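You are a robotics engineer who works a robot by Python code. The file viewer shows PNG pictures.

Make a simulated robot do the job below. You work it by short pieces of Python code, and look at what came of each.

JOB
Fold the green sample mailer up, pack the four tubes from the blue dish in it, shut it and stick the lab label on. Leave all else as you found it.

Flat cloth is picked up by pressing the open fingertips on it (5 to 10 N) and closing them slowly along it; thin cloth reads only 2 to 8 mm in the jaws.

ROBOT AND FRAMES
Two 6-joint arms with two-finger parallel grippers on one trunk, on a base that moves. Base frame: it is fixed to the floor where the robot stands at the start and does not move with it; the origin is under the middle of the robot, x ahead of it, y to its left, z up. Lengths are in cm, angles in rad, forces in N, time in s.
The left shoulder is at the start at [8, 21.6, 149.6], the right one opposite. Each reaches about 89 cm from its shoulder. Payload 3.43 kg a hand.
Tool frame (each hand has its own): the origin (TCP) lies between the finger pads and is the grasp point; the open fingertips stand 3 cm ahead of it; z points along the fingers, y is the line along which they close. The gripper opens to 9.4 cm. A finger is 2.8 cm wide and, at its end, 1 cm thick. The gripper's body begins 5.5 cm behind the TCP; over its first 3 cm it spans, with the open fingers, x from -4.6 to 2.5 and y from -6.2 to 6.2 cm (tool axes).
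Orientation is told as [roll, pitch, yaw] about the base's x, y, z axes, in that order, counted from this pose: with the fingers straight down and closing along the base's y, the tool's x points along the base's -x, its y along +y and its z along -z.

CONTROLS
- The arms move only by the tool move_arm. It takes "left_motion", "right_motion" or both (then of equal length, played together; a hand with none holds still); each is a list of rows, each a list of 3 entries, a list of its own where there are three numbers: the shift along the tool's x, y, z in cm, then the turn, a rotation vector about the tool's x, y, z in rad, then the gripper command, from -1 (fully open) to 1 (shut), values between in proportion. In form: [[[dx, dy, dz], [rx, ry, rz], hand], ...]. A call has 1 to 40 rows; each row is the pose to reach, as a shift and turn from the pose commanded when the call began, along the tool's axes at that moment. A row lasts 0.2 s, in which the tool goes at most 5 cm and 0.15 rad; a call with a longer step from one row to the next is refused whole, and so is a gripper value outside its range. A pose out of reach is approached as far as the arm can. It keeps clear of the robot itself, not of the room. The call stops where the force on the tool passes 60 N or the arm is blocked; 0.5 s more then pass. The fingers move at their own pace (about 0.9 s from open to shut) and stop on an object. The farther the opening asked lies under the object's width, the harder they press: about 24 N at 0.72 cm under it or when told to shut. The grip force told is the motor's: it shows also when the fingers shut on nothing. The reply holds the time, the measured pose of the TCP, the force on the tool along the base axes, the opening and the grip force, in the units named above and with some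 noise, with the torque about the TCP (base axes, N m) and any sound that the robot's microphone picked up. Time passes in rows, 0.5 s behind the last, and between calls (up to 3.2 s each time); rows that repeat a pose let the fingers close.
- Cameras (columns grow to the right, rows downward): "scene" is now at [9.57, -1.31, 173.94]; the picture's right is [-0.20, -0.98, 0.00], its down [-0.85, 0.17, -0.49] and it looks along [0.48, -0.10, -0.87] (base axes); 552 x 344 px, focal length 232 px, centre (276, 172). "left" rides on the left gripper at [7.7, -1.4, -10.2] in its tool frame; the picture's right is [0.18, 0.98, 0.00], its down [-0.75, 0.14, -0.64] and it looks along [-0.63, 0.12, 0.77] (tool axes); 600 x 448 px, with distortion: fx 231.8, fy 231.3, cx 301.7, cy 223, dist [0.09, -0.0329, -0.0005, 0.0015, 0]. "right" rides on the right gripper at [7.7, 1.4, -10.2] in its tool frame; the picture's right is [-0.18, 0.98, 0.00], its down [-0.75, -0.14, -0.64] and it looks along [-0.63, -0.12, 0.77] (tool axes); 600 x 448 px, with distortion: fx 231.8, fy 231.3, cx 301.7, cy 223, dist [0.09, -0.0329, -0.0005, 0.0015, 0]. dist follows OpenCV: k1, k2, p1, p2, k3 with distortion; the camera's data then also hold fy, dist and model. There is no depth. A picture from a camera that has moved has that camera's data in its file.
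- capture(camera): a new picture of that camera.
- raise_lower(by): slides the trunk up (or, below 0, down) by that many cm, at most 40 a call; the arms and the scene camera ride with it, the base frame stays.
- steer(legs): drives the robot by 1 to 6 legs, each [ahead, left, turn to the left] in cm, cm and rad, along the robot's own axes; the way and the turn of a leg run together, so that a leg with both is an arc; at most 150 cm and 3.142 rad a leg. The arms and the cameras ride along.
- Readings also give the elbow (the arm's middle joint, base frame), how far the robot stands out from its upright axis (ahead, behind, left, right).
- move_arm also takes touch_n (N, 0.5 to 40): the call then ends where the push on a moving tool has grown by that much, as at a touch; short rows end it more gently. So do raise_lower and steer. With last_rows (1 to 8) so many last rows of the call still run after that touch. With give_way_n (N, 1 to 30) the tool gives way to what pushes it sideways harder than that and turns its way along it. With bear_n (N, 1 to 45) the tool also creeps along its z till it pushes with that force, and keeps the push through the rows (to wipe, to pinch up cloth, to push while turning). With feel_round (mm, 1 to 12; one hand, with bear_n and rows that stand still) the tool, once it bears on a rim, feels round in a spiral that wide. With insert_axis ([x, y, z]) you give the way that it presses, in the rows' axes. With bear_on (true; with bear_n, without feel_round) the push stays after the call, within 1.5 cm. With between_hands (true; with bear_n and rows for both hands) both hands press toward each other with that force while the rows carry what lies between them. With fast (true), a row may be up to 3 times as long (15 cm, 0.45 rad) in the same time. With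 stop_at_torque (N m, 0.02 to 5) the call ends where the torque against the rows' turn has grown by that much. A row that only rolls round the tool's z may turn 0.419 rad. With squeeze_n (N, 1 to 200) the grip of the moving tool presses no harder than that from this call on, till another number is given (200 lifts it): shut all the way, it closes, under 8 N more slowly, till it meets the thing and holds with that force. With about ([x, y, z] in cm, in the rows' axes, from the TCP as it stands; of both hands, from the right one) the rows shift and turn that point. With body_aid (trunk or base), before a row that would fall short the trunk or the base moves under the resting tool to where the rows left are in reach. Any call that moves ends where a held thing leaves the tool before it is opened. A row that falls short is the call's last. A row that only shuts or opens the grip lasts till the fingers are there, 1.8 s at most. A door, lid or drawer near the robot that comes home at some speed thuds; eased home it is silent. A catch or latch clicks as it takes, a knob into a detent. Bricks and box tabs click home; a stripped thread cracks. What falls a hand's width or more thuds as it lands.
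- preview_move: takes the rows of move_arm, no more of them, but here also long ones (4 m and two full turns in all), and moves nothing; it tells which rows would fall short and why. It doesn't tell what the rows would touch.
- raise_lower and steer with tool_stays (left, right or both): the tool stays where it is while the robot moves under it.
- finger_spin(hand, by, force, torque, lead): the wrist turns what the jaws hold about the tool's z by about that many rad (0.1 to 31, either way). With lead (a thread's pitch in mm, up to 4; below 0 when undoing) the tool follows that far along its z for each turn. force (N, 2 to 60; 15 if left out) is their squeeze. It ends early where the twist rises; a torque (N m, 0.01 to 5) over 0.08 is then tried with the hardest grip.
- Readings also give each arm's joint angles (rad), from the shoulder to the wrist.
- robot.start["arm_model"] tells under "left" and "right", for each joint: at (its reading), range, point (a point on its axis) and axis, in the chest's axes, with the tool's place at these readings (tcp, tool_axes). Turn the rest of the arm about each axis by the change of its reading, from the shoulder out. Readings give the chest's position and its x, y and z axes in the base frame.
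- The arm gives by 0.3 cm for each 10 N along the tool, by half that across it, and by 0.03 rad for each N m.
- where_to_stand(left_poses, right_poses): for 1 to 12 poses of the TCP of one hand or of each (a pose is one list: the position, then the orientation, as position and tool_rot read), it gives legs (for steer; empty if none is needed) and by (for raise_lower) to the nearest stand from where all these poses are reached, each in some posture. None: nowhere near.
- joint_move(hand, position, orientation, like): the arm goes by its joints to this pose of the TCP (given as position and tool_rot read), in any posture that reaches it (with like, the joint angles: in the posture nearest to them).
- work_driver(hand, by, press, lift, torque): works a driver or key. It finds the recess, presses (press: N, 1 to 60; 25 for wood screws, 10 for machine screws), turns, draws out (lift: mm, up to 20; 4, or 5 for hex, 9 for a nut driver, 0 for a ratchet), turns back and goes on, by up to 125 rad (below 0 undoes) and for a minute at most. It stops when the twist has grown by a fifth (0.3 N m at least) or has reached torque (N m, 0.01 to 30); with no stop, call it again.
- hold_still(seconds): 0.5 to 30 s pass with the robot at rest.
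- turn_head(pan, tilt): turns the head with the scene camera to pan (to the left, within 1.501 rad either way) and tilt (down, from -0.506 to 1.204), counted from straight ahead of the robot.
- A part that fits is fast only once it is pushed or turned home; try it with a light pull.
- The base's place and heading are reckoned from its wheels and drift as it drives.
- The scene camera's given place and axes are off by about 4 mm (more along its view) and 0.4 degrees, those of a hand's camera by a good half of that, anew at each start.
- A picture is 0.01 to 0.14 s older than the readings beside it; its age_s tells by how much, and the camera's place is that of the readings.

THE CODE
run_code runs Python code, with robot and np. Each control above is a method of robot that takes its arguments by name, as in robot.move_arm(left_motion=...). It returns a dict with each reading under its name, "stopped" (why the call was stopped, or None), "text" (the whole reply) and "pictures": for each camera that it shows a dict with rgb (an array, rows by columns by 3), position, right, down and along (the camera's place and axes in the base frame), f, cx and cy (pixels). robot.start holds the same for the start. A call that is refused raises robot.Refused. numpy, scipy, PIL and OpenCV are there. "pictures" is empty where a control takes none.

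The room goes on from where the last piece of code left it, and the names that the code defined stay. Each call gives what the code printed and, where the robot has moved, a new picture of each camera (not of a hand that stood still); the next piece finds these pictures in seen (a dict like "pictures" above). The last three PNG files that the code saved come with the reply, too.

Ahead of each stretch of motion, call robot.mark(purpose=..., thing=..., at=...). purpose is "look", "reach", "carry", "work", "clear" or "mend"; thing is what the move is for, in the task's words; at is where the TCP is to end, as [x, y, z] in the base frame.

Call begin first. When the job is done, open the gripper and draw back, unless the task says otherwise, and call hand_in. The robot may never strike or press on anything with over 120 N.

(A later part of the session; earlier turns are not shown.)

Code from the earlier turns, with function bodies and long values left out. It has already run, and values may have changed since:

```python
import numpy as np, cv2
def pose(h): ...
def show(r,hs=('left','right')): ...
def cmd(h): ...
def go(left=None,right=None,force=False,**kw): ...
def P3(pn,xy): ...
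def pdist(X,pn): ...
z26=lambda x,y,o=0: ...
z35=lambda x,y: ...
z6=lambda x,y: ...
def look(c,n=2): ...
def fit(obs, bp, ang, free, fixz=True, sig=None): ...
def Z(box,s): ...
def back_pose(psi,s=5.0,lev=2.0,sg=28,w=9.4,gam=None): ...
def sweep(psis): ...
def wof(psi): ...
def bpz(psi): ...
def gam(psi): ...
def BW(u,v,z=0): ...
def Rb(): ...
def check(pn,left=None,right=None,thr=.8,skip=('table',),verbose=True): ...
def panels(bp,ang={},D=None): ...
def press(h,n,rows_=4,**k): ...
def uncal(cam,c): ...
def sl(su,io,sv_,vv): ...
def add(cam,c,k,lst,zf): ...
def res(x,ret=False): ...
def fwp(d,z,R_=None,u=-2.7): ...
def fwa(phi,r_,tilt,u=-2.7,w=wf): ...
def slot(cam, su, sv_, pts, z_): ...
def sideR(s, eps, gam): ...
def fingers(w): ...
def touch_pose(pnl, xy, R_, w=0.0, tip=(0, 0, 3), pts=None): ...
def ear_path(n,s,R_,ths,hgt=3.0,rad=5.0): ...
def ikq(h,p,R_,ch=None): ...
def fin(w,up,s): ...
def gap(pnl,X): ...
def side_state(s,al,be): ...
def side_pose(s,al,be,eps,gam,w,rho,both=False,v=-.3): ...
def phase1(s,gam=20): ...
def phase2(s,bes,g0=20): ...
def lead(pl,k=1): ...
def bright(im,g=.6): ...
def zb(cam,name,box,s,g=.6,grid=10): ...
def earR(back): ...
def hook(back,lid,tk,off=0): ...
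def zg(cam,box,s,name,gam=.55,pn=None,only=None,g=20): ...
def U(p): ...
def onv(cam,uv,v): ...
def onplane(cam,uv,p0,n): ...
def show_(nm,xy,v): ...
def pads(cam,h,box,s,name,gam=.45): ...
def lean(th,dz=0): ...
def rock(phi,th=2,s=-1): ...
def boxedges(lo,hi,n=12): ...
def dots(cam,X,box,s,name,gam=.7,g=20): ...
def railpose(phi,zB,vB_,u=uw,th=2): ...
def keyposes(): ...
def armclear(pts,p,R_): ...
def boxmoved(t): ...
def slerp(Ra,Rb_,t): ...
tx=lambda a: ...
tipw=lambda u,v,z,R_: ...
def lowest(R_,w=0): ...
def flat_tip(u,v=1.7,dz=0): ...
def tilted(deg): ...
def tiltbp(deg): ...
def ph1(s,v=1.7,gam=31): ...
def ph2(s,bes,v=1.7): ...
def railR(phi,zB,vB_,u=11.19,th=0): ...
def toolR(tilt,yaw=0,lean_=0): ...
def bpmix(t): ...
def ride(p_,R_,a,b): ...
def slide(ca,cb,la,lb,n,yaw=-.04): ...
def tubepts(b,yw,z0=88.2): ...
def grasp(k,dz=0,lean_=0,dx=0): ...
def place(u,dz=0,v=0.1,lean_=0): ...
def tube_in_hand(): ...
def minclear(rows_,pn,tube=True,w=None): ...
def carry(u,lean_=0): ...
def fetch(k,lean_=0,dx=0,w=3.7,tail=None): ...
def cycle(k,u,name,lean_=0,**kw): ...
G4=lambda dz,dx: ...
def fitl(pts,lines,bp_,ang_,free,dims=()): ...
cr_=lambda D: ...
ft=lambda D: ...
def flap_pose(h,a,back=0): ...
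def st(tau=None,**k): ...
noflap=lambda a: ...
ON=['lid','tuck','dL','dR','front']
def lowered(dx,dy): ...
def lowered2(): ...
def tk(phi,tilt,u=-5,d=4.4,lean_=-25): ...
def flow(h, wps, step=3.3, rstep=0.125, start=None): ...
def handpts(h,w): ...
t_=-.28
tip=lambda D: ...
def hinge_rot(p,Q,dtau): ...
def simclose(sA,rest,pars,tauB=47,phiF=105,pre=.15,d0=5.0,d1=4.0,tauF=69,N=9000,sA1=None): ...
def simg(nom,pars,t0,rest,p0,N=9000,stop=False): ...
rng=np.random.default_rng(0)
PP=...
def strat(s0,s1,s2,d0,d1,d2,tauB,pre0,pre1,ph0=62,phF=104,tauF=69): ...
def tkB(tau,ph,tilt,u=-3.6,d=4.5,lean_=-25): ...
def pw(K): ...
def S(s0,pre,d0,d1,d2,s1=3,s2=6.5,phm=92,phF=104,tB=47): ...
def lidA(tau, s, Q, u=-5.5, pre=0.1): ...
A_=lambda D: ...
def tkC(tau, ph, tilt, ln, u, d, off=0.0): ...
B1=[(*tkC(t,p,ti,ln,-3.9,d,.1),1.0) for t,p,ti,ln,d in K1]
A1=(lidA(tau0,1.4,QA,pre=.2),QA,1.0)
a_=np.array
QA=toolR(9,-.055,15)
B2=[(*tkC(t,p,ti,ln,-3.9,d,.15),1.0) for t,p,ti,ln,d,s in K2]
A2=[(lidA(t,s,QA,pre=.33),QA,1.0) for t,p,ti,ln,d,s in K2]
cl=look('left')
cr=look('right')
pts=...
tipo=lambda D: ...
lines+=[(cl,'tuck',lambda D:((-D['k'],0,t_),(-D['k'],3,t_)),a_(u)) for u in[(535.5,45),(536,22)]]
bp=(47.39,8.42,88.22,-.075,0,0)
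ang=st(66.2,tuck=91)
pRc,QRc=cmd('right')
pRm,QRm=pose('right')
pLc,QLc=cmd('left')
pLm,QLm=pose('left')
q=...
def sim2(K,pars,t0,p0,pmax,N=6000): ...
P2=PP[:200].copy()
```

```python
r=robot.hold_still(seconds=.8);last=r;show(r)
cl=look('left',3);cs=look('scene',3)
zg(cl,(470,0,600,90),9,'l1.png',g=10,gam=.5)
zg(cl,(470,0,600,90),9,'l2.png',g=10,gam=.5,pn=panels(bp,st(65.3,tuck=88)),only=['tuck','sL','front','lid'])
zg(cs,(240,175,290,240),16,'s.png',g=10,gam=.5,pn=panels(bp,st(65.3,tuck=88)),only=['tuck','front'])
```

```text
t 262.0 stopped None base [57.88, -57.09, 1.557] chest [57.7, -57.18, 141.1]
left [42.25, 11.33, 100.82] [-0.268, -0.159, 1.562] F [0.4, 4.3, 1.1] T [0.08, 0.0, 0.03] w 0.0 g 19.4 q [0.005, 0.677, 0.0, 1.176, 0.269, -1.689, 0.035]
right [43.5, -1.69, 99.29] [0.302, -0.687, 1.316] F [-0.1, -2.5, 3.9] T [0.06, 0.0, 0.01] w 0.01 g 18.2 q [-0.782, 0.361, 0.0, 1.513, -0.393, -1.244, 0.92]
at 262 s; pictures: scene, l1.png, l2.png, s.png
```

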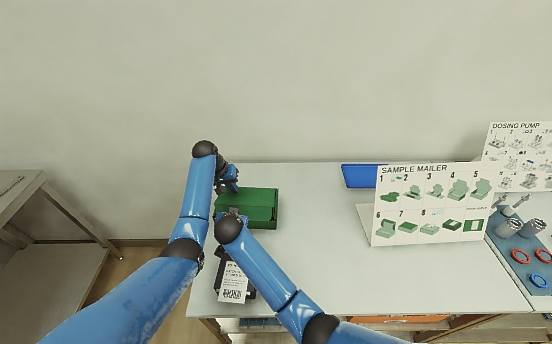

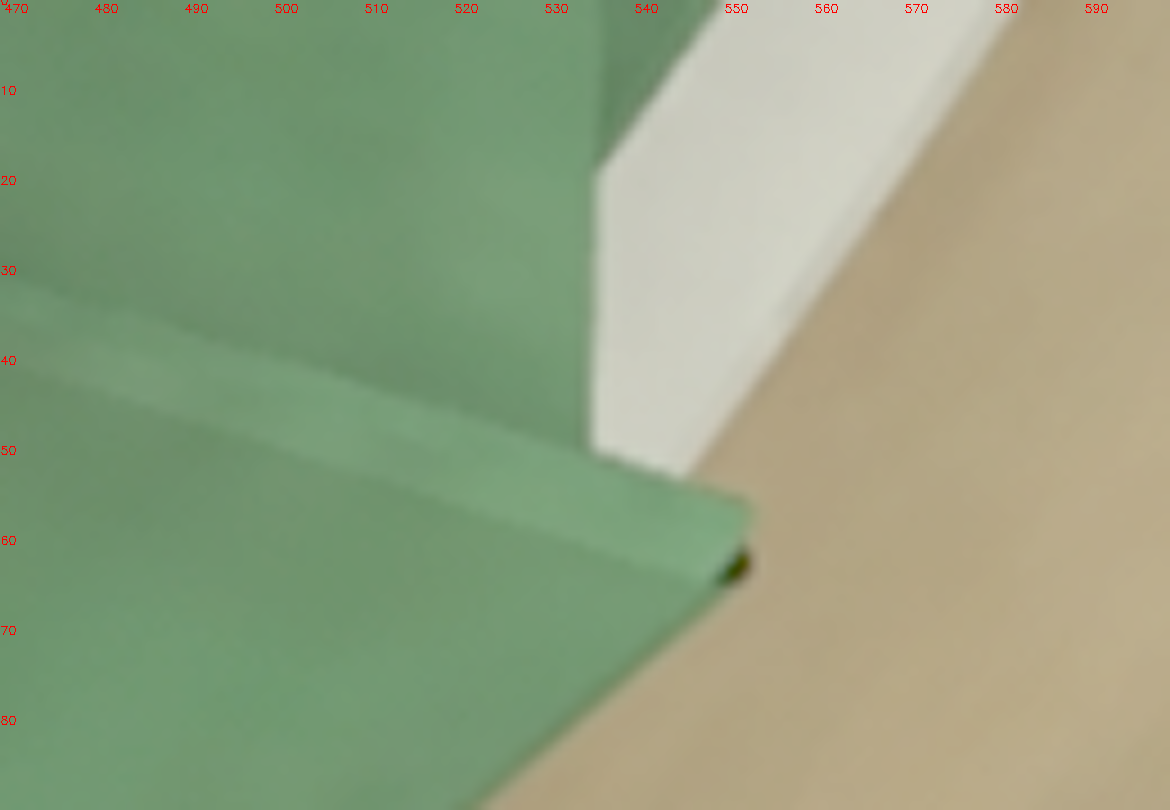

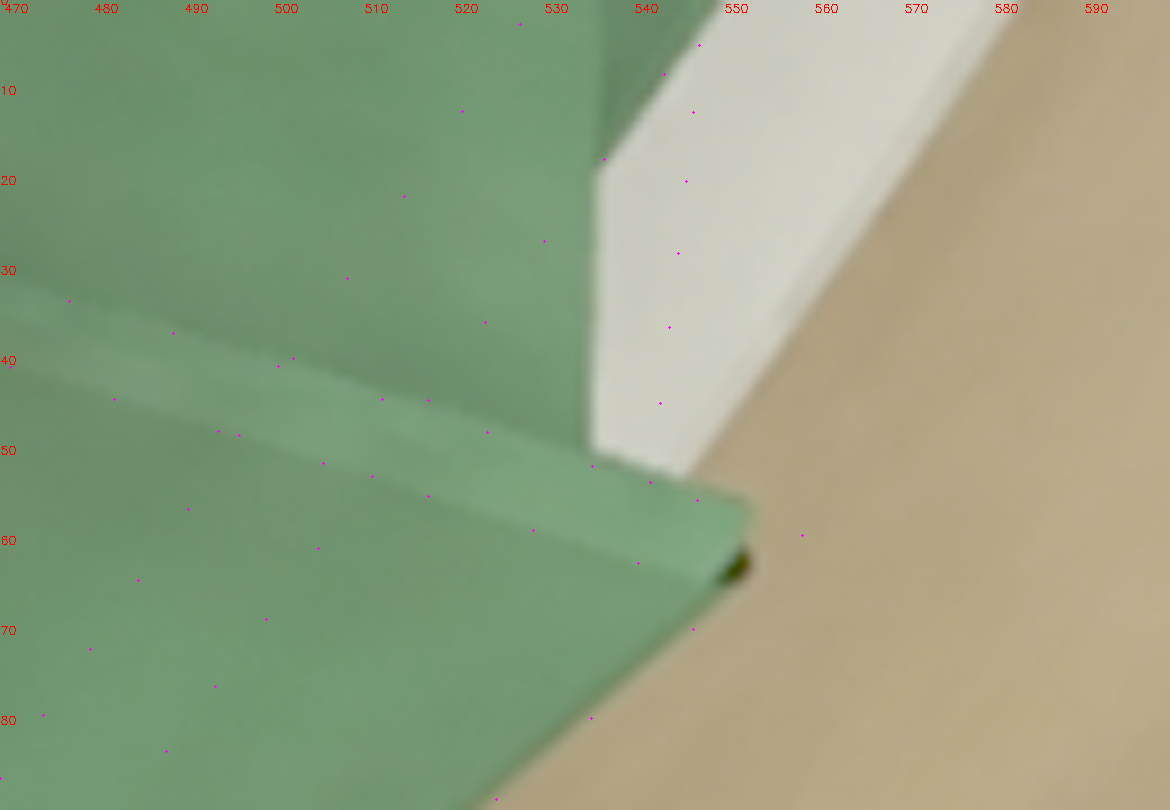

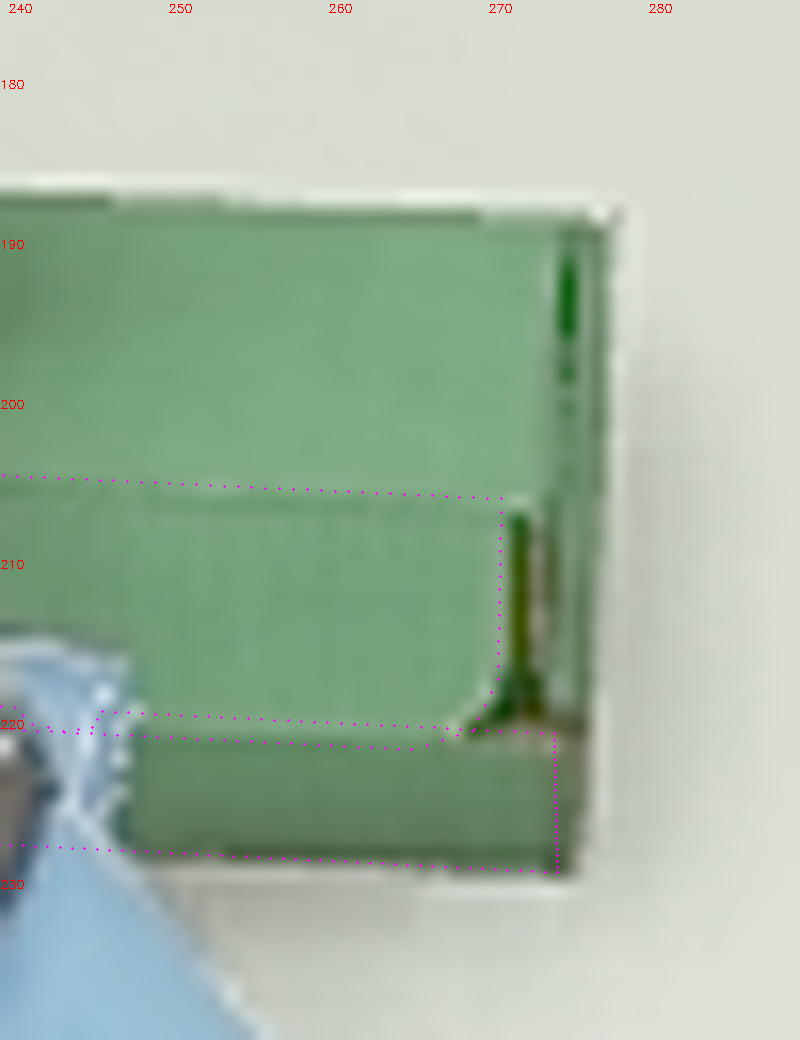

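```python
def vz(p): return U(p)[1:]
def corB(p,Q): return [vz(p+Q@np.array([x,0,2.95])) for x in(-1.3,1.3)]
def corA(p,Q): return vz(p+Q@np.array([1.3,1.0,3.0]))
def sim3(PA,PB,pars,state,N1=450,log=None,wall=True):
    # PA: rows of A corner, PB: rows of (upper,lower) corners, in the present box frame
    muB,muA,mut,W,Ml,Mt,Mf,E,oA,oB=[np.array(x,float) for x in pars.T];n=len(muB);L=14.55;th=.33;rad=np.radians
    PA=np.array(PA);PB=np.array(PB);S={k:np.array(v,float)*np.ones(n) for k,v in state.items()}
    v0,t,p=S['v0'],S['t'],S['p'];tp=S.get('tp',t-E);pp=S.get('pp',p-E);fA=S.get('fA',0*t);fB=[S.get('fB0',0*t),S.get('fB1',0*t)];ft=S.get('ft',0*t);mf=S.get('mf',0*t);fw=S.get('fw',0*t);side=S.get('side',0*t)
    cr_=lambda r,F:r[:,0]*F[:,1]-r[:,1]*F[:,0];dv=dt=0*t;prevs=None
    for i in range(N1*(len(PA)-1)):
        k,f_=divmod(i,N1);f_/=N1;A=PA[k]*(1-f_)+PA[k+1]*f_;B=PB[k]*(1-f_)+PB[k+1]*f_
        H=np.stack([v0+7.45,0*v0+6.8],-1);e=np.stack([-np.sin(t),np.cos(t)],-1);nl=np.stack([np.cos(t),np.sin(t)],-1)
        C=H+L*e;a=t+p;f=np.stack([-np.sin(a),np.cos(a)],-1);nt=np.stack([np.cos(a),np.sin(a)],-1);T=C+6.3*f-.3*nt
        cur=[((A-H)*e).sum(1)]+[((b-C)*f).sum(1) for b in B]+[T[:,0]-v0];prevs=prevs or cur
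        NA=np.maximum(0,20*(th+oA-((A-H)*nl).sum(1)));fA=np.clip(fA+30*(cur[0]-prevs[0]),-muA*NA,muA*NA);FA=-nl*NA[:,None]+e*fA[:,None]
        Qp=-Mt*(p-pp)/E;Qt=cr_(A-H,FA)-Ml*(t-tp)/E+mf;FBs=0
        for j in(0,1):
            NB=np.maximum(0,25*(th+oB-((B[j]-C)*nt).sum(1)))*(cur[1+j]<6.5);fB[j]=np.clip(fB[j]+22*(cur[1+j]-prevs[1+j]),-muB*NB,muB*NB)
            F=-nt*NB[:,None]+f*fB[j][:,None];Qp=Qp+cr_(B[j]-C,F);Qt=Qt+cr_(B[j]-H,F);FBs=FBs+F
        tv=cur[3];low=T[:,1]<6.75;side=np.where(~low,0,np.where(side!=0,side,np.where(tv<-8.25,-1,np.where(tv>-7.1,1,0))))
        Nw=np.where(low&(side==0),30*(6.75-T[:,1]),0)*wall;fw=np.clip(fw-20*(cur[3]-prevs[3]),-.5*Nw,.5*Nw);Fw=np.stack([fw+np.where(side==1,20*np.maximum(0,-7.1-tv),0)-np.where(side==-1,20*np.maximum(0,tv+8.25),0),Nw],-1)
        Qp=Qp+cr_(T-C,Fw);Qt=Qt+cr_(T-H,Fw);prevs=cur
        Nt=np.maximum(0,W-FA[:,1]-FBs[:,1]);ft=np.clip(ft-40*dv,-mut*Nt,mut*Nt)
        tp=np.maximum(tp,t-E);pp=np.maximum(pp,p-E);mf=np.clip(mf-3000*dt,-Mf,Mf)
        dv=(FA[:,0]+FBs[:,0]+ft)/220;dt=Qt/30000;v0=v0+dv;t=t+dt;p=p+Qp/3500
        if log and (i+1)%N1==0 and k+1 in log:
            pc=lambda z:np.percentile(z,[5,50,95]).round(1)
            print(k+1,'tipv',pc(tv),'tipz',pc(T[:,1]),'slide',pc(v0),'tau',pc(np.degrees(t)),'phi',pc(np.degrees(p)),'NA',pc(NA),'FB',pc(np.linalg.norm(FBs,axis=1)),'in %.2f out %.2f'%((side==1).mean(),(side==-1).mean()))
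    return dict(v0=v0,t=t,p=p,tp=tp,pp=pp,fA=fA,fB0=fB[0],fB1=fB[1],ft=ft,mf=mf,fw=fw,side=side),dict(FA=FA,FB=FBs,tv=tv,tz=T[:,1],Nw=Nw)
n=1500;Ml=rng.uniform(12,28,n);mu=rng.uniform(.4,1.25,n)
PP=np.c_[mu,mu,rng.uniform(.3,.5,n),rng.uniform(1,2.8,n),Ml,Ml*rng.uniform(.8,1.25,n),rng.uniform(1,20,n),rng.uniform(.45,.85,n),rng.uniform(-.15,.15,n),rng.uniform(-.15,.15,n)]
PA=[corA(*A1[:2])]*2+[corA(*a[:2]) for a in A2]+[corA(*A2[-1][:2])];PB=[corB(*B1[-1][:2])]*2+[corB(*b[:2]) for b in B2]+[corB(*B2[-1][:2])]
print(np.round(PA[0],2),np.round(PB[0],2),np.round(PA[-1],2),np.round(PB[-1],2))
S1,O1=sim3(PA,PB,PP,dict(v0=-.68,t=np.radians(48.3),p=np.radians(92.6)),log=(1,4,9))
ok=(abs(S1['v0'])<.35)&(abs(np.degrees(S1['t'])-65.3)<2)&(abs(O1['tv']+8.0)<.35)
print(ok.sum())
if ok.any():print(np.percentile(PP[ok],[5,50,95],axis=0).round(2),np.percentile(O1['FA'][ok],[5,50,95],axis=0).round(1),np.percentile(O1['FB'][ok],[5,50,95],axis=0).round(1),np.percentile(O1['Nw'][ok],[5,50,95]).round(1))
```

```text
[5.33 7.86] [[-6.65 14.2 ]
 [-8.26 12.26]] [1.67 9.43] [[-7.31  9.62]
 [-9.28  7.96]]
1 tipv [-7.6 -7.5 -7.3] tipz [11.5 11.6 11.7] slide [-0.8 -0.7 -0.7] tau [48.4 48.4 48.6] phi [87.9 89.3 91. ] NA [ 6.9  9.1 11.5] FB [2.1 3.4 5.2] in 0.00 out 0.00
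4 tipv [-7.2 -6.6 -6. ] tipz [9.1 9.2 9.4] slide [-1.1 -0.8 -0.6] tau [54.4 54.9 55.3] phi [ 97.2 102.4 108.3] NA [1.7 3.5 5.8] FB [4.  6.2 9. ] in 0.00 out 0.00
9 tipv [-8.3 -7.1 -6.2] tipz [6.6 6.7 6.8] slide [-1.  -0.5  0. ] tau [64.8 65.4 66.4] phi [ 88.3  99.7 108.1] NA [0.9 2.3 4.3] FB [3.5 5.4 7.6] in 0.48 out 0.00
239
[[ 0.43  0.43  0.31  1.1  16.41 18.08  2.21  0.47 -0.14 -0.14]
 [ 0.76  0.76  0.39  1.95 23.33 25.03 10.24  0.66 -0.09 -0.03]
 [ 1.18  1.18  0.49  2.69 27.59 31.6  18.68  0.83  0.06  0.11]] [[-4.8 -3.5]
 [-3.1 -1.7]
 [-1.8 -0.9]] [[ 3.8 -3. ]
 [ 5.4 -2.3]
 [ 7.3 -1.7]] [0. 0. 1.]
at 262 s; pictures: none, as the robot has not moved
```

```python
ok=(abs(S1['v0'])<.3)&(abs(np.degrees(S1['t'])-65.3)<2)&(abs(O1['tv']+8.1)<.3)
print(ok.sum());PK=PP[ok];SK={k:v[ok] for k,v in S1.items()}
A0_,B0_=PA[-1],np.array(PB[-1])
def run(K,log=None,N1=500):
    K=np.array(K,float);log=log or(len(K)-1,)
    return sim3([A0_+k[:2] for k in K],[B0_+k[2:] for k in K],PK,SK,N1=N1,log=log)
print('R1 lift+push');run([(0,0,0,0),(0,.1,.35,.6),(0,.2,.9,1.0),(0,.2,1.3,1.1),(-.4,0,1.2,.8),(-.8,-.4,1.0,.4)],log=(3,5));
print('R2 press+push');run([(0,0,0,0),(-.1,-.3,.1,0),(-.3,-.3,.7,.2),(-.5,-.3,1.2,.3),(-.8,-.45,1.1,.2),(-.8,-.45,1.1,.2)],log=(3,5));
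print('R3 A to hinge');K=[(0,0,0,0),(.1,.4,-.1,.8),(2,.1,-.1,1.3),(4.3,-1.3,-.1,1.4),(4.3,-1.9,0,1.4),(4.3,-1.9,.8,1.3),(4.3,-1.9,1.6,1.2),(4.3,-1.9,1.9,1.1),(4.3,-1.95,1.7,.3),(4.3,-2.0,1.5,-.5)]
run(K,log=(4,7,8,9));
```

```text
161
R1 lift+push
3 tipv [-8.4 -6.5 -6.1] tipz [6.9 7.6 7.7] slide [-0.2 -0.   0.8] tau [60.7 61.2 66.1] phi [ 87.3 105.5 108.4] NA [ 7.  10.7 12.3] FB [ 7.2  9.1 11.3] in 0.00 out 0.00
5 tipv [-9.4 -5.9 -5.5] tipz [5.6 6.9 6.9] slide [-0.7 -0.4  0.8] tau [63.8 64.1 72.8] phi [ 76.4 111.2 114.8] NA [ 6.3 17.9 19.9] FB [ 6.9  9.4 11.5] in 0.12 out 0.09
R2 press+push
3 tipv [-6.2 -5.8 -5.4] tipz [6.5 6.8 6.8] slide [-0.5 -0.3 -0.1] tau [64.2 64.5 65.6] phi [108.2 111.8 115. ] NA [12.2 14.5 16.6] FB [ 7.8  9.7 11.9] in 0.29 out 0.03
5 tipv [-5.9 -5.4 -5. ] tipz [6.3 6.7 6.8] slide [-0.7 -0.5 -0.2] tau [64.6 64.8 66.3] phi [110.7 115.3 118.7] NA [14.4 16.7 18.9] FB [ 6.9  9.1 11.2] in 0.88 out 0.03
R3 A to hinge
4 tipv [-10.8 -10.1  -9.3] tipz [8.2 8.5 8.6] slide [0.5 0.9 1.2] tau [62.9 64.6 67.2] phi [60.3 67.9 77.2] NA [ 9.4 11.8 13.8] FB [0.3 1.6 2.9] in 0.00 out 0.00
7 tipv [-9.5 -7.4 -6.4] tipz [6.3 7.4 7.8] slide [0.6 1.  1.4] tau [60.5 63.  70.5] phi [ 75.5  96.6 106.2] NA [10.1 14.  16.7] FB [ 6.6  9.2 12.6] in 0.00 out 0.16
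8 tipv [-9.3 -7.4 -6.4] tipz [5.4 6.7 7. ] slide [0.6 1.  1.4] tau [63.6 65.7 73.4] phi [ 77.9  96.9 106.5] NA [ 8.6 12.5 15.1] FB [ 6.4  8.6 12.6] in 0.09 out 0.19
9 tipv [-9.4 -7.4 -6.5] tipz [4.5 6.2 6.5] slide [0.6 1.  1.5] tau [66.2 67.3 76.6] phi [ 75.3  97.  105.3] NA [ 6.6 11.5 15. ] FB [ 5.9  9.3 14.9] in 0.36 out 0.19
at 262 s; pictures: none, as the robot has not moved
```

```python
for K in ([(0,0,0,0),(0,0,.4,.5),(-.1,.05,.75,.9),(-.15,.1,1.0,1.0),(-.2,-.3,.85,.5),(-.3,-.65,.6,.0)],
          [(0,0,0,0),(-.1,0,.35,.45),(-.25,.1,.65,.8),(-.35,.15,.85,.9),(-.4,-.25,.7,.4),(-.5,-.6,.45,-.1)],
          [(0,0,0,0),(-.15,0,.4,.5),(-.3,.15,.7,.95),(-.4,.2,.9,1.05),(-.4,-.25,.7,.5),(-.5,-.6,.45,0)]):
    print(K);run(K,log=(1,2,3,4,5))
```

```text
[(0, 0, 0, 0), (0, 0, 0.4, 0.5), (-0.1, 0.05, 0.75, 0.9), (-0.15, 0.1, 1.0, 1.0), (-0.2, -0.3, 0.85, 0.5), (-0.3, -0.65, 0.6, 0.0)]
1 tipv [-8.1 -7.8 -7.5] tipz [6.9 7.1 7.2] slide [-0.2 -0.   0.2] tau [64.1 64.5 66. ] phi [89.8 93.5 95.8] NA [5.4 7.  8.5] FB [6.  7.8 9.5] in 0.00 out 0.00
2 tipv [-8.2 -7.3 -7. ] tipz [6.9 7.4 7.5] slide [-0.3 -0.1  0.3] tau [62.2 62.6 66. ] phi [ 89.5  97.8 100.4] NA [ 6.8 10.4 12. ] FB [ 7.3  9.2 11.1] in 0.00 out 0.00
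3 tipv [-8.2 -6.8 -6.5] tipz [6.9 7.5 7.6] slide [-0.3 -0.1  0.5] tau [61.5 61.9 66. ] phi [ 89.7 102.2 105.2] NA [ 7.4 11.3 13. ] FB [ 7.5  9.3 11.7] in 0.00 out 0.00
4 tipv [-8.2 -6.9 -6.6] tipz [6.5 7.  7.1] slide [-0.3 -0.1  0.5] tau [63.6 64.  67.2] phi [ 89.  101.7 104.7] NA [11.4 14.6 15.9] FB [ 7.   9.  11.1] in 0.04 out 0.03
5 tipv [-8.8 -7.1 -6.8] tipz [5.6 6.5 6.6] slide [-0.3 -0.1  0.5] tau [65.8 66.2 71.7] phi [ 83.   99.6 102.5] NA [ 9.3 16.7 19. ] FB [ 6.5  8.5 10.5] in 0.61 out 0.06
[(0, 0, 0, 0), (-0.1, 0, 0.35, 0.45), (-0.25, 0.1, 0.65, 0.8), (-0.35, 0.15, 0.85, 0.9), (-0.4, -0.25, 0.7, 0.4), (-0.5, -0.6, 0.45, -0.1)]
1 tipv [-8.1 -7.7 -7.5] tipz [6.8 7.1 7.1] slide [-0.2 -0.1  0.1] tau [64.2 64.6 66. ] phi [90.2 93.7 96.1] NA [5.5 7.  8.6] FB [6.1 7.9 9.6] in 0.00 out 0.00
2 tipv [-8.1 -7.3 -6.9] tipz [6.9 7.4 7.4] slide [-0.3 -0.1  0.2] tau [62.5 63.  66. ] phi [ 90.   97.8 101.1] NA [ 6.5  9.5 11.1] FB [ 7.   9.  10.9] in 0.00 out 0.00
3 tipv [-8.1 -6.8 -6.3] tipz [6.8 7.4 7.5] slide [-0.5 -0.2  0.3] tau [61.7 62.2 66. ] phi [ 90.1 102.  106.7] NA [ 7.2 10.3 12.2] FB [ 7.1  9.1 11.4] in 0.00 out 0.00
4 tipv [-8.2 -6.9 -6.4] tipz [6.5 6.9 7. ] slide [-0.5 -0.2  0.3] tau [63.8 64.3 67.1] phi [ 89.5 101.4 106.2] NA [11.3 13.5 15.3] FB [ 6.8  8.7 10.9] in 0.04 out 0.03
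5 tipv [-8.3 -7.1 -6.6] tipz [5.5 6.4 6.6] slide [-0.5 -0.2  0.3] tau [65.9 66.5 70.3] phi [ 87.9  99.6 103.9] NA [ 9.6 15.5 18.5] FB [ 6.4  8.1 10.2] in 0.64 out 0.06
[(0, 0, 0, 0), (-0.15, 0, 0.4, 0.5), (-0.3, 0.15, 0.7, 0.95), (-0.4, 0.2, 0.9, 1.05), (-0.4, -0.25, 0.7, 0.5), (-0.5, -0.6, 0.45, 0)]
1 tipv [-8.1 -7.7 -7.4] tipz [6.8 7.1 7.2] slide [-0.3 -0.1  0.1] tau [64.  64.4 66. ] phi [90.7 94.5 97. ] NA [5.9 7.8 9.2] FB [6.4 8.2 9.9] in 0.00 out 0.00
2 tipv [-8.3 -7.2 -6.8] tipz [6.9 7.5 7.6] slide [-0.4 -0.2  0.3] tau [61.9 62.3 66. ] phi [ 88.6  98.4 102.6] NA [ 6.3 10.  11.7] FB [ 7.2  9.2 11.2] in 0.00 out 0.00
3 tipv [-8.3 -6.7 -6.2] tipz [6.9 7.6 7.6] slide [-0.6 -0.3  0.4] tau [61.  61.5 66.1] phi [ 88.2 103.4 108.2] NA [ 7.  10.8 12.7] FB [ 7.2  9.2 11.4] in 0.00 out 0.00
4 tipv [-8.7 -6.9 -6.3] tipz [6.2 7.  7.1] slide [-0.5 -0.2  0.5] tau [63.4 63.9 69. ] phi [ 84.7 102.  106.9] NA [ 8.8 13.8 15.6] FB [ 6.4  8.5 10.6] in 0.02 out 0.09
5 tipv [-9.3 -7.1 -6.6] tipz [5.5 6.5 6.6] slide [-0.5 -0.2  0.5] tau [65.7 66.2 72.8] phi [ 77.9  99.7 104.4] NA [ 7.  15.9 18.6] FB [ 5.7  8.1 10.2] in 0.63 out 0.09
at 262 s; pictures: none, as the robot has not moved
```

```python
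pLc,QLc=cmd('left');pRc,QRc=cmd('right');ev=Rb()[:,1];ez=np.array([0,0,1.])
def rel(K): return [(pLc+k[0]*ev+k[1]*ez,QLc,1.0) for k in K],[(pRc+k[2]*ev+k[3]*ez,QRc,1.0) for k in K]
La,Ra=rel([(-.05,0,.15,.25),(-.1,0,.35,.48),(-.25,.1,.65,.82),(-.35,.15,.88,.93),(-.35,.15,.88,.93)])
robot.mark(purpose='mend',thing='tuck flap of the green sample mailer',at=Ra[-1][0].round(1).tolist())
r=go(La,Ra)
pn=panels(bp,st(62,tuck=102))
cs=look('scene');cl=look('left');cr=look('right')
zg(cl,(0,0,600,320),2,'l.png',pn=pn,only=ON+['back','sL']);zg(cr,(40,10,460,310),3,'r.png',pn=pn,only=ON+['sR','sL'])
zg(cs,(240,175,290,240),14,'s.png',g=10,gam=.5)
```

```text
t 263.1 stopped None base [57.89, -57.08, 1.557] chest [57.72, -57.17, 141.1]
left [42.33, 11.13, 101.37] [-0.269, -0.163, 1.564] F [0.6, 6.7, 4.4] T [0.22, -0.05, -0.02] w 0.0 g 19.0 q [0.005, 0.668, 0.0, 1.201, 0.271, -1.702, 0.038]
right [43.64, -0.74, 100.04] [0.294, -0.682, 1.319] F [-1.1, -5.4, -1.7] T [-0.14, 0.0, 0.01] w 0.01 g 18.1 q [-0.768, 0.384, 0.0, 1.504, -0.38, -1.257, 0.899]
>> left joints allow a turn about the tool's z of: [2.967, -2.967]
>> right joints allow a turn about the tool's z of: [1.047, -3.84]
at 263 s; pictures: scene, right, left, l.png, r.png, s.png
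```

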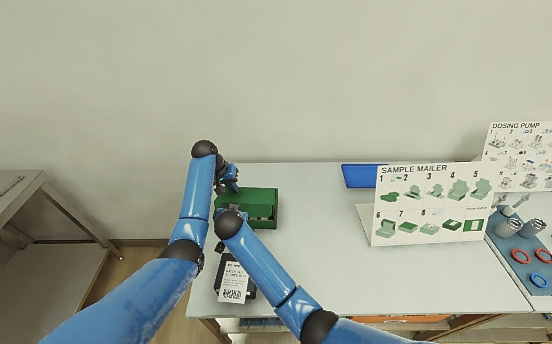

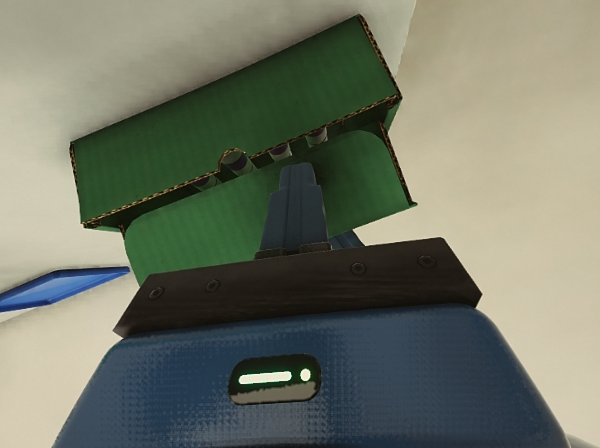

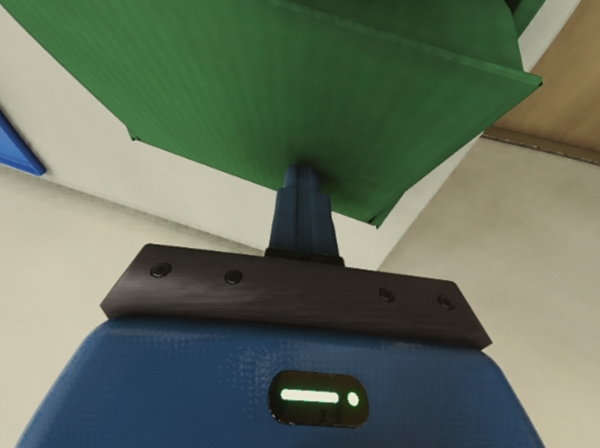

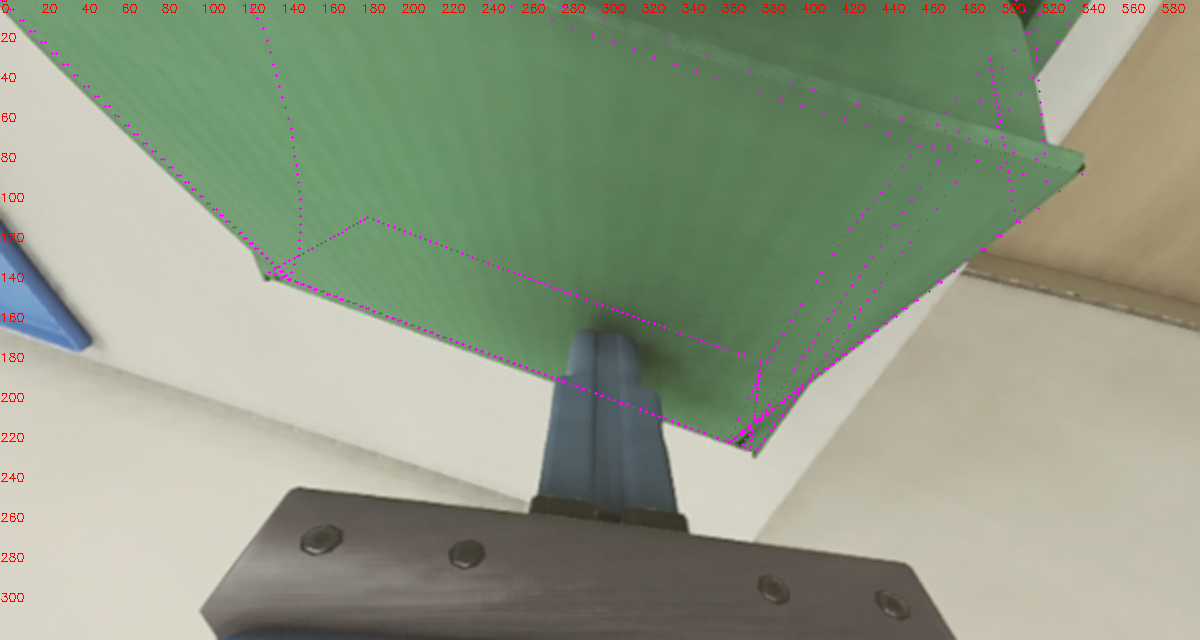

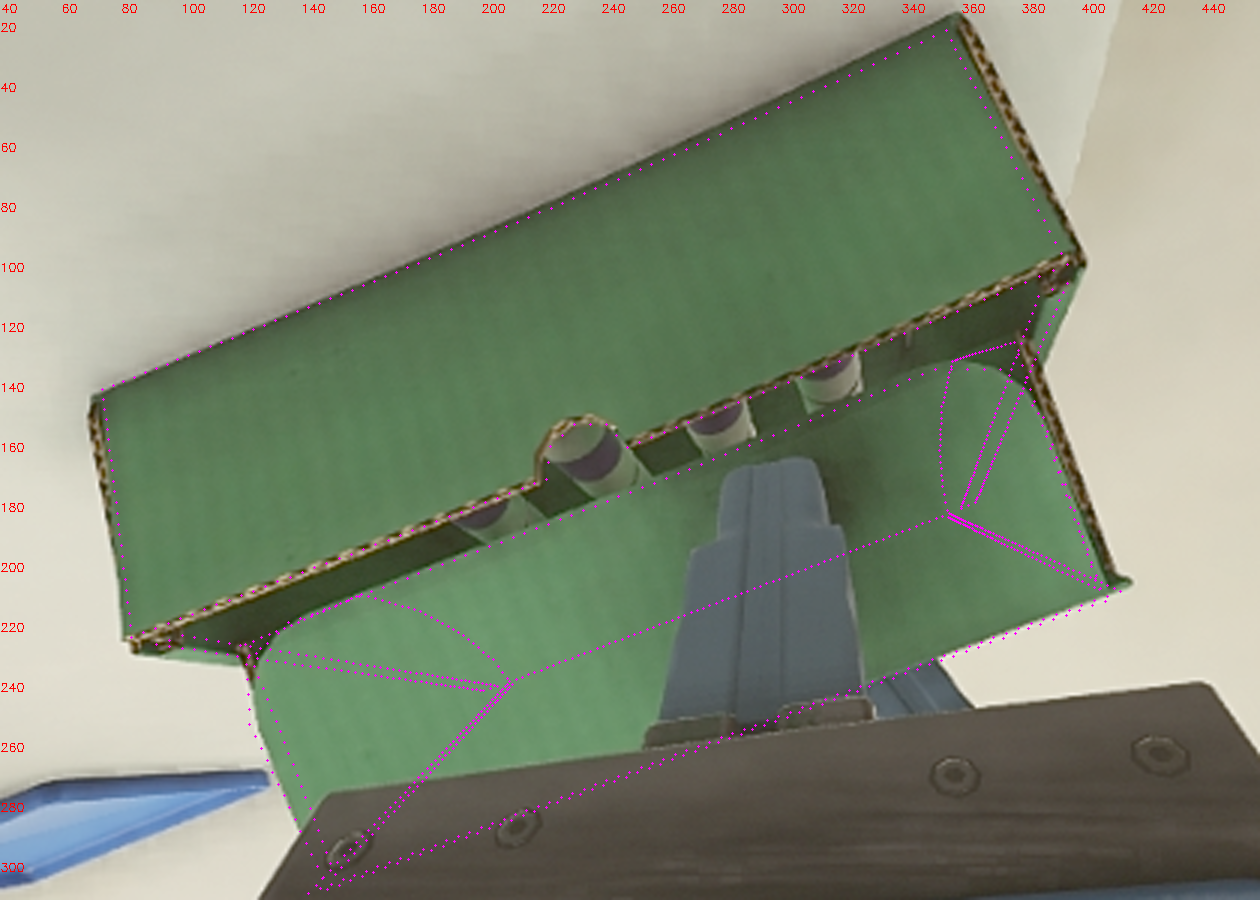

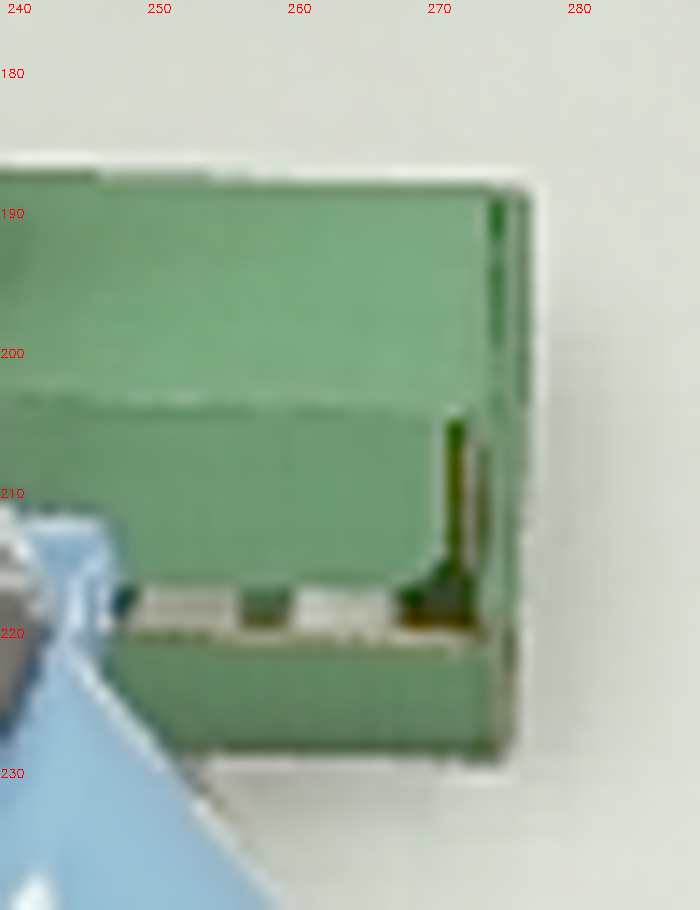

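```python
La,Ra=rel([(-.38,-.05,.83,.67),(-.4,-.25,.76,.4),(-.45,-.45,.66,.13),(-.5,-.65,.55,-.12),(-.6,-.85,.42,-.35),(-.7,-1.05,.28,-.55)])
robot.mark(purpose='work',thing='lid of the green sample mailer',at=La[-1][0].round(1).tolist())
r=go(La,Ra)
pn=panels(bp,st(69,tuck=99))
cs=look('scene');cl=look('left');cr=look('right')
zg(cr,(40,10,460,310),3,'r.png',pn=pn,only=['lid'])
zg(cs,(240,175,290,240),14,'s.png',g=10,gam=.5)
```

```text
t 264.7 stopped None base [57.88, -57.09, 1.559] chest [57.71, -57.27, 141.1]
left [42.2, 10.61, 100.27] [-0.269, -0.163, 1.564] F [-0.3, 5.5, 8.1] T [0.15, -0.06, 0.0] w 0.0 g 18.8 q [0.005, 0.653, 0.0, 1.199, 0.271, -1.684, 0.033]
right [43.57, -1.45, 98.5] [0.294, -0.682, 1.319] F [-0.2, -4.5, -1.7] T [-0.14, -0.01, 0.01] w 0.01 g 17.7 q [-0.777, 0.365, 0.0, 1.484, -0.391, -1.223, 0.923]
>> left joints allow a turn about the tool's z of: [2.967, -2.967]
>> right joints allow a turn about the tool's z of: [1.222, -3.84]
at 265 s; pictures: scene, right, left, r.png, s.png
```

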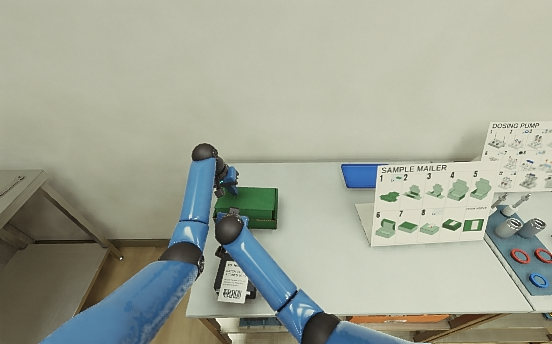

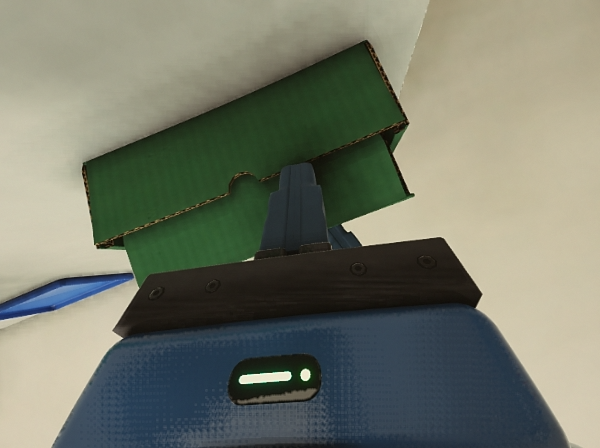

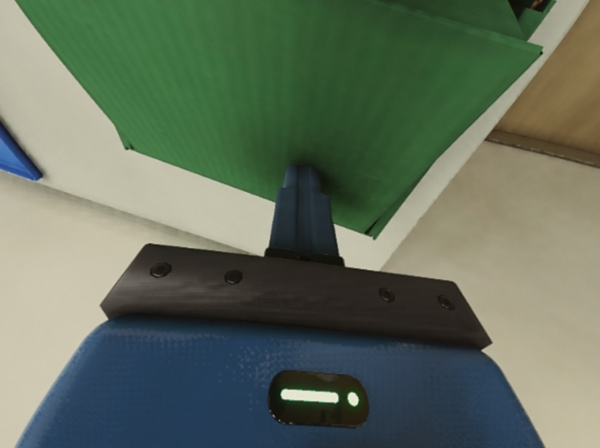

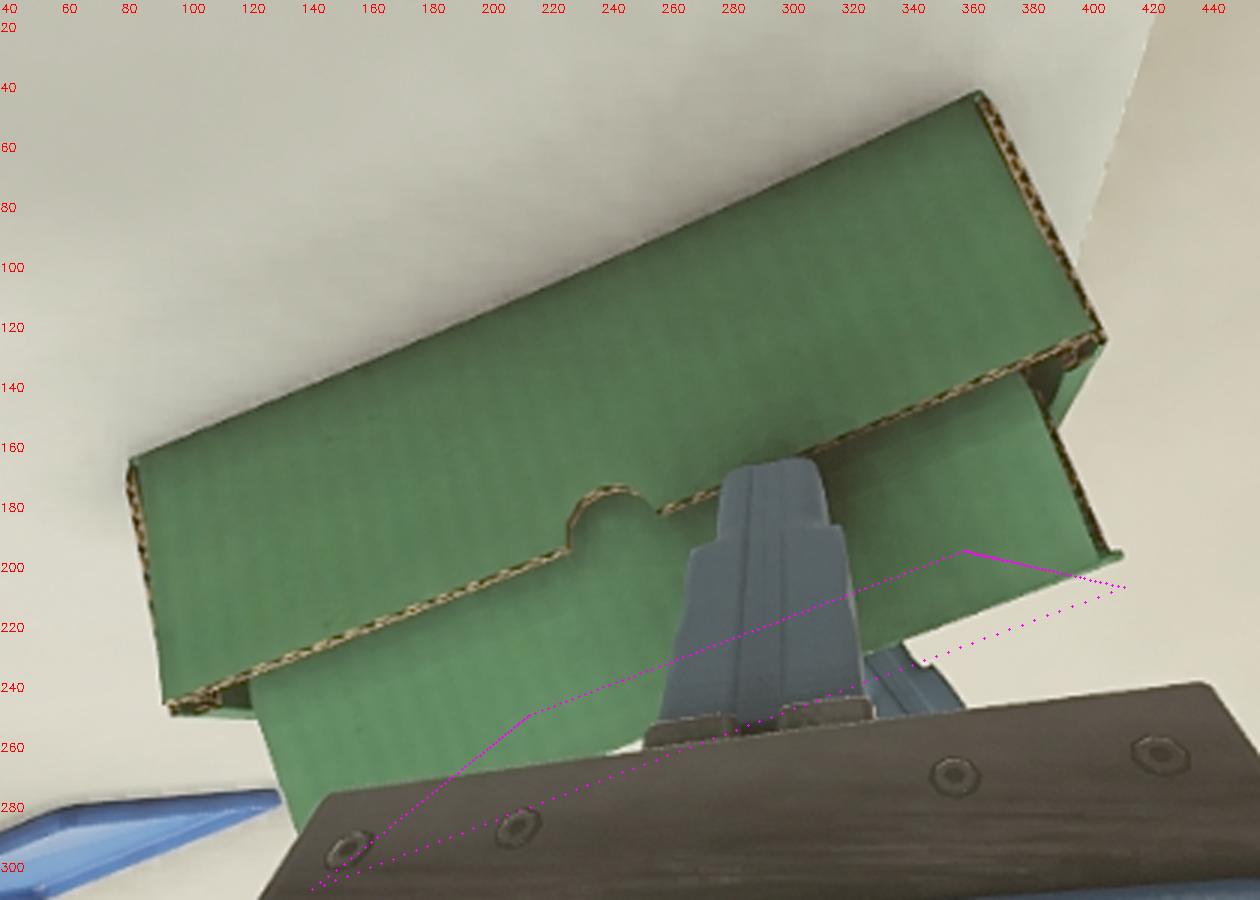

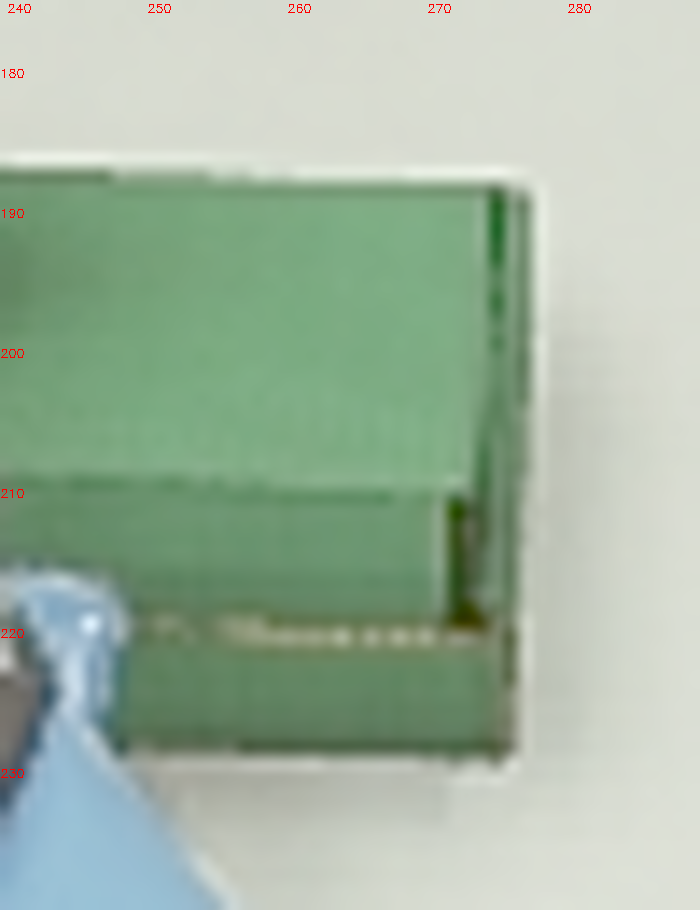

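```python
bp=(47.39,8.25,88.22,-.072,0,0)
pLc,QLc=cmd('left');pLm,QLm=pose('left');pRc,QRc=cmd('right')
c_m=corA(pLm,QLm);c_c=corA(pLc,QLc);Hh=np.array([7.55,6.75]);rr=c_m-Hh;print(c_m,c_c,np.linalg.norm(rr),np.degrees(np.arctan2(rr[1],-rr[0])))
a0=np.arctan2(rr[1],-rr[0]);R_=np.linalg.norm(rr);a1_=np.arcsin(.33/R_)
La=[(pLc+.15*ev,QLc,1.0)]
for f in(.1,.25,.42,.6,.76,.9,1,1):
    a=a0+(a1_-a0)*f;c=Hh+R_*np.array([-np.cos(a),np.sin(a)])+[0,-.5];d=c-c_c;La.append((pLc+d[0]*ev+d[1]*ez,QLc,1.0));print(c.round(2),end=' ')
Ra=[(pRc-ev*a+ez*b+Rb()[:,0]*c,QRc,1.0) for a,b,c in[(.6,.1,0),(1.5,.7,.1),(2.5,1.7,.6),(3.3,2.9,1.5),(3.9,4,2.8),(4.2,4.8,4),(4.3,5.1,4.6)]]
check({},La,Ra)
robot.mark(purpose='work',thing='lid of the green sample mailer',at=La[-1][0].round(1).tolist())
r=go(La,Ra)
pn=panels(bp,st(90,tuck=90))
cs=look('scene');cl=look('left');cr=look('right')
zg(cr,(0,0,600,300),2,'r.png',pn=pn,only=['lid','front']);zg(cl,(0,0,600,300),2,'l.png',pn=pn,only=['lid','front'])
zg(cs,(200,165,300,245),10,'s.png',g=10,gam=.5)
```

```text
[1.201 8.723] [1.151 8.381] 6.648511882176224 17.263138742231835
[1.15 8.06] [1.09 7.82] [1.03 7.54] [0.98 7.25] [0.94 6.98] [0.92 6.75] [0.91 6.58] [0.91 6.58] n 9 {'left': array([ 0.  ,  0.64,  1.15,  0.27, -1.64,  0.02]), 'right': array([-0.78,  0.24,  1.84, -0.38, -1.42,  0.83])}
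t 266.7 stopped None base [57.88, -57.09, 1.557] chest [57.7, -57.22, 141.11]
left [42.25, 10.37, 98.32] [-0.269, -0.157, 1.563] F [-0.3, 2.6, 3.8] T [0.05, -0.02, 0.0] w 0.0 g 18.9 q [0.005, 0.632, 0.0, 1.171, 0.269, -1.644, 0.021]
right [47.67, -5.9, 103.97] [0.299, -0.687, 1.316] F [0.1, 0.0, 0.4] T [0.02, 0.02, 0.01] w 0.01 g 18.6 q [-0.78, 0.241, 0.0, 1.838, -0.375, -1.433, 0.84]
>> left joints allow a turn about the tool's z of: [2.967, -2.967]
>> right joints allow a turn about the tool's z of: [0.524, -3.84]
at 267 s; pictures: scene, right, left, r.png, l.png, s.png
```

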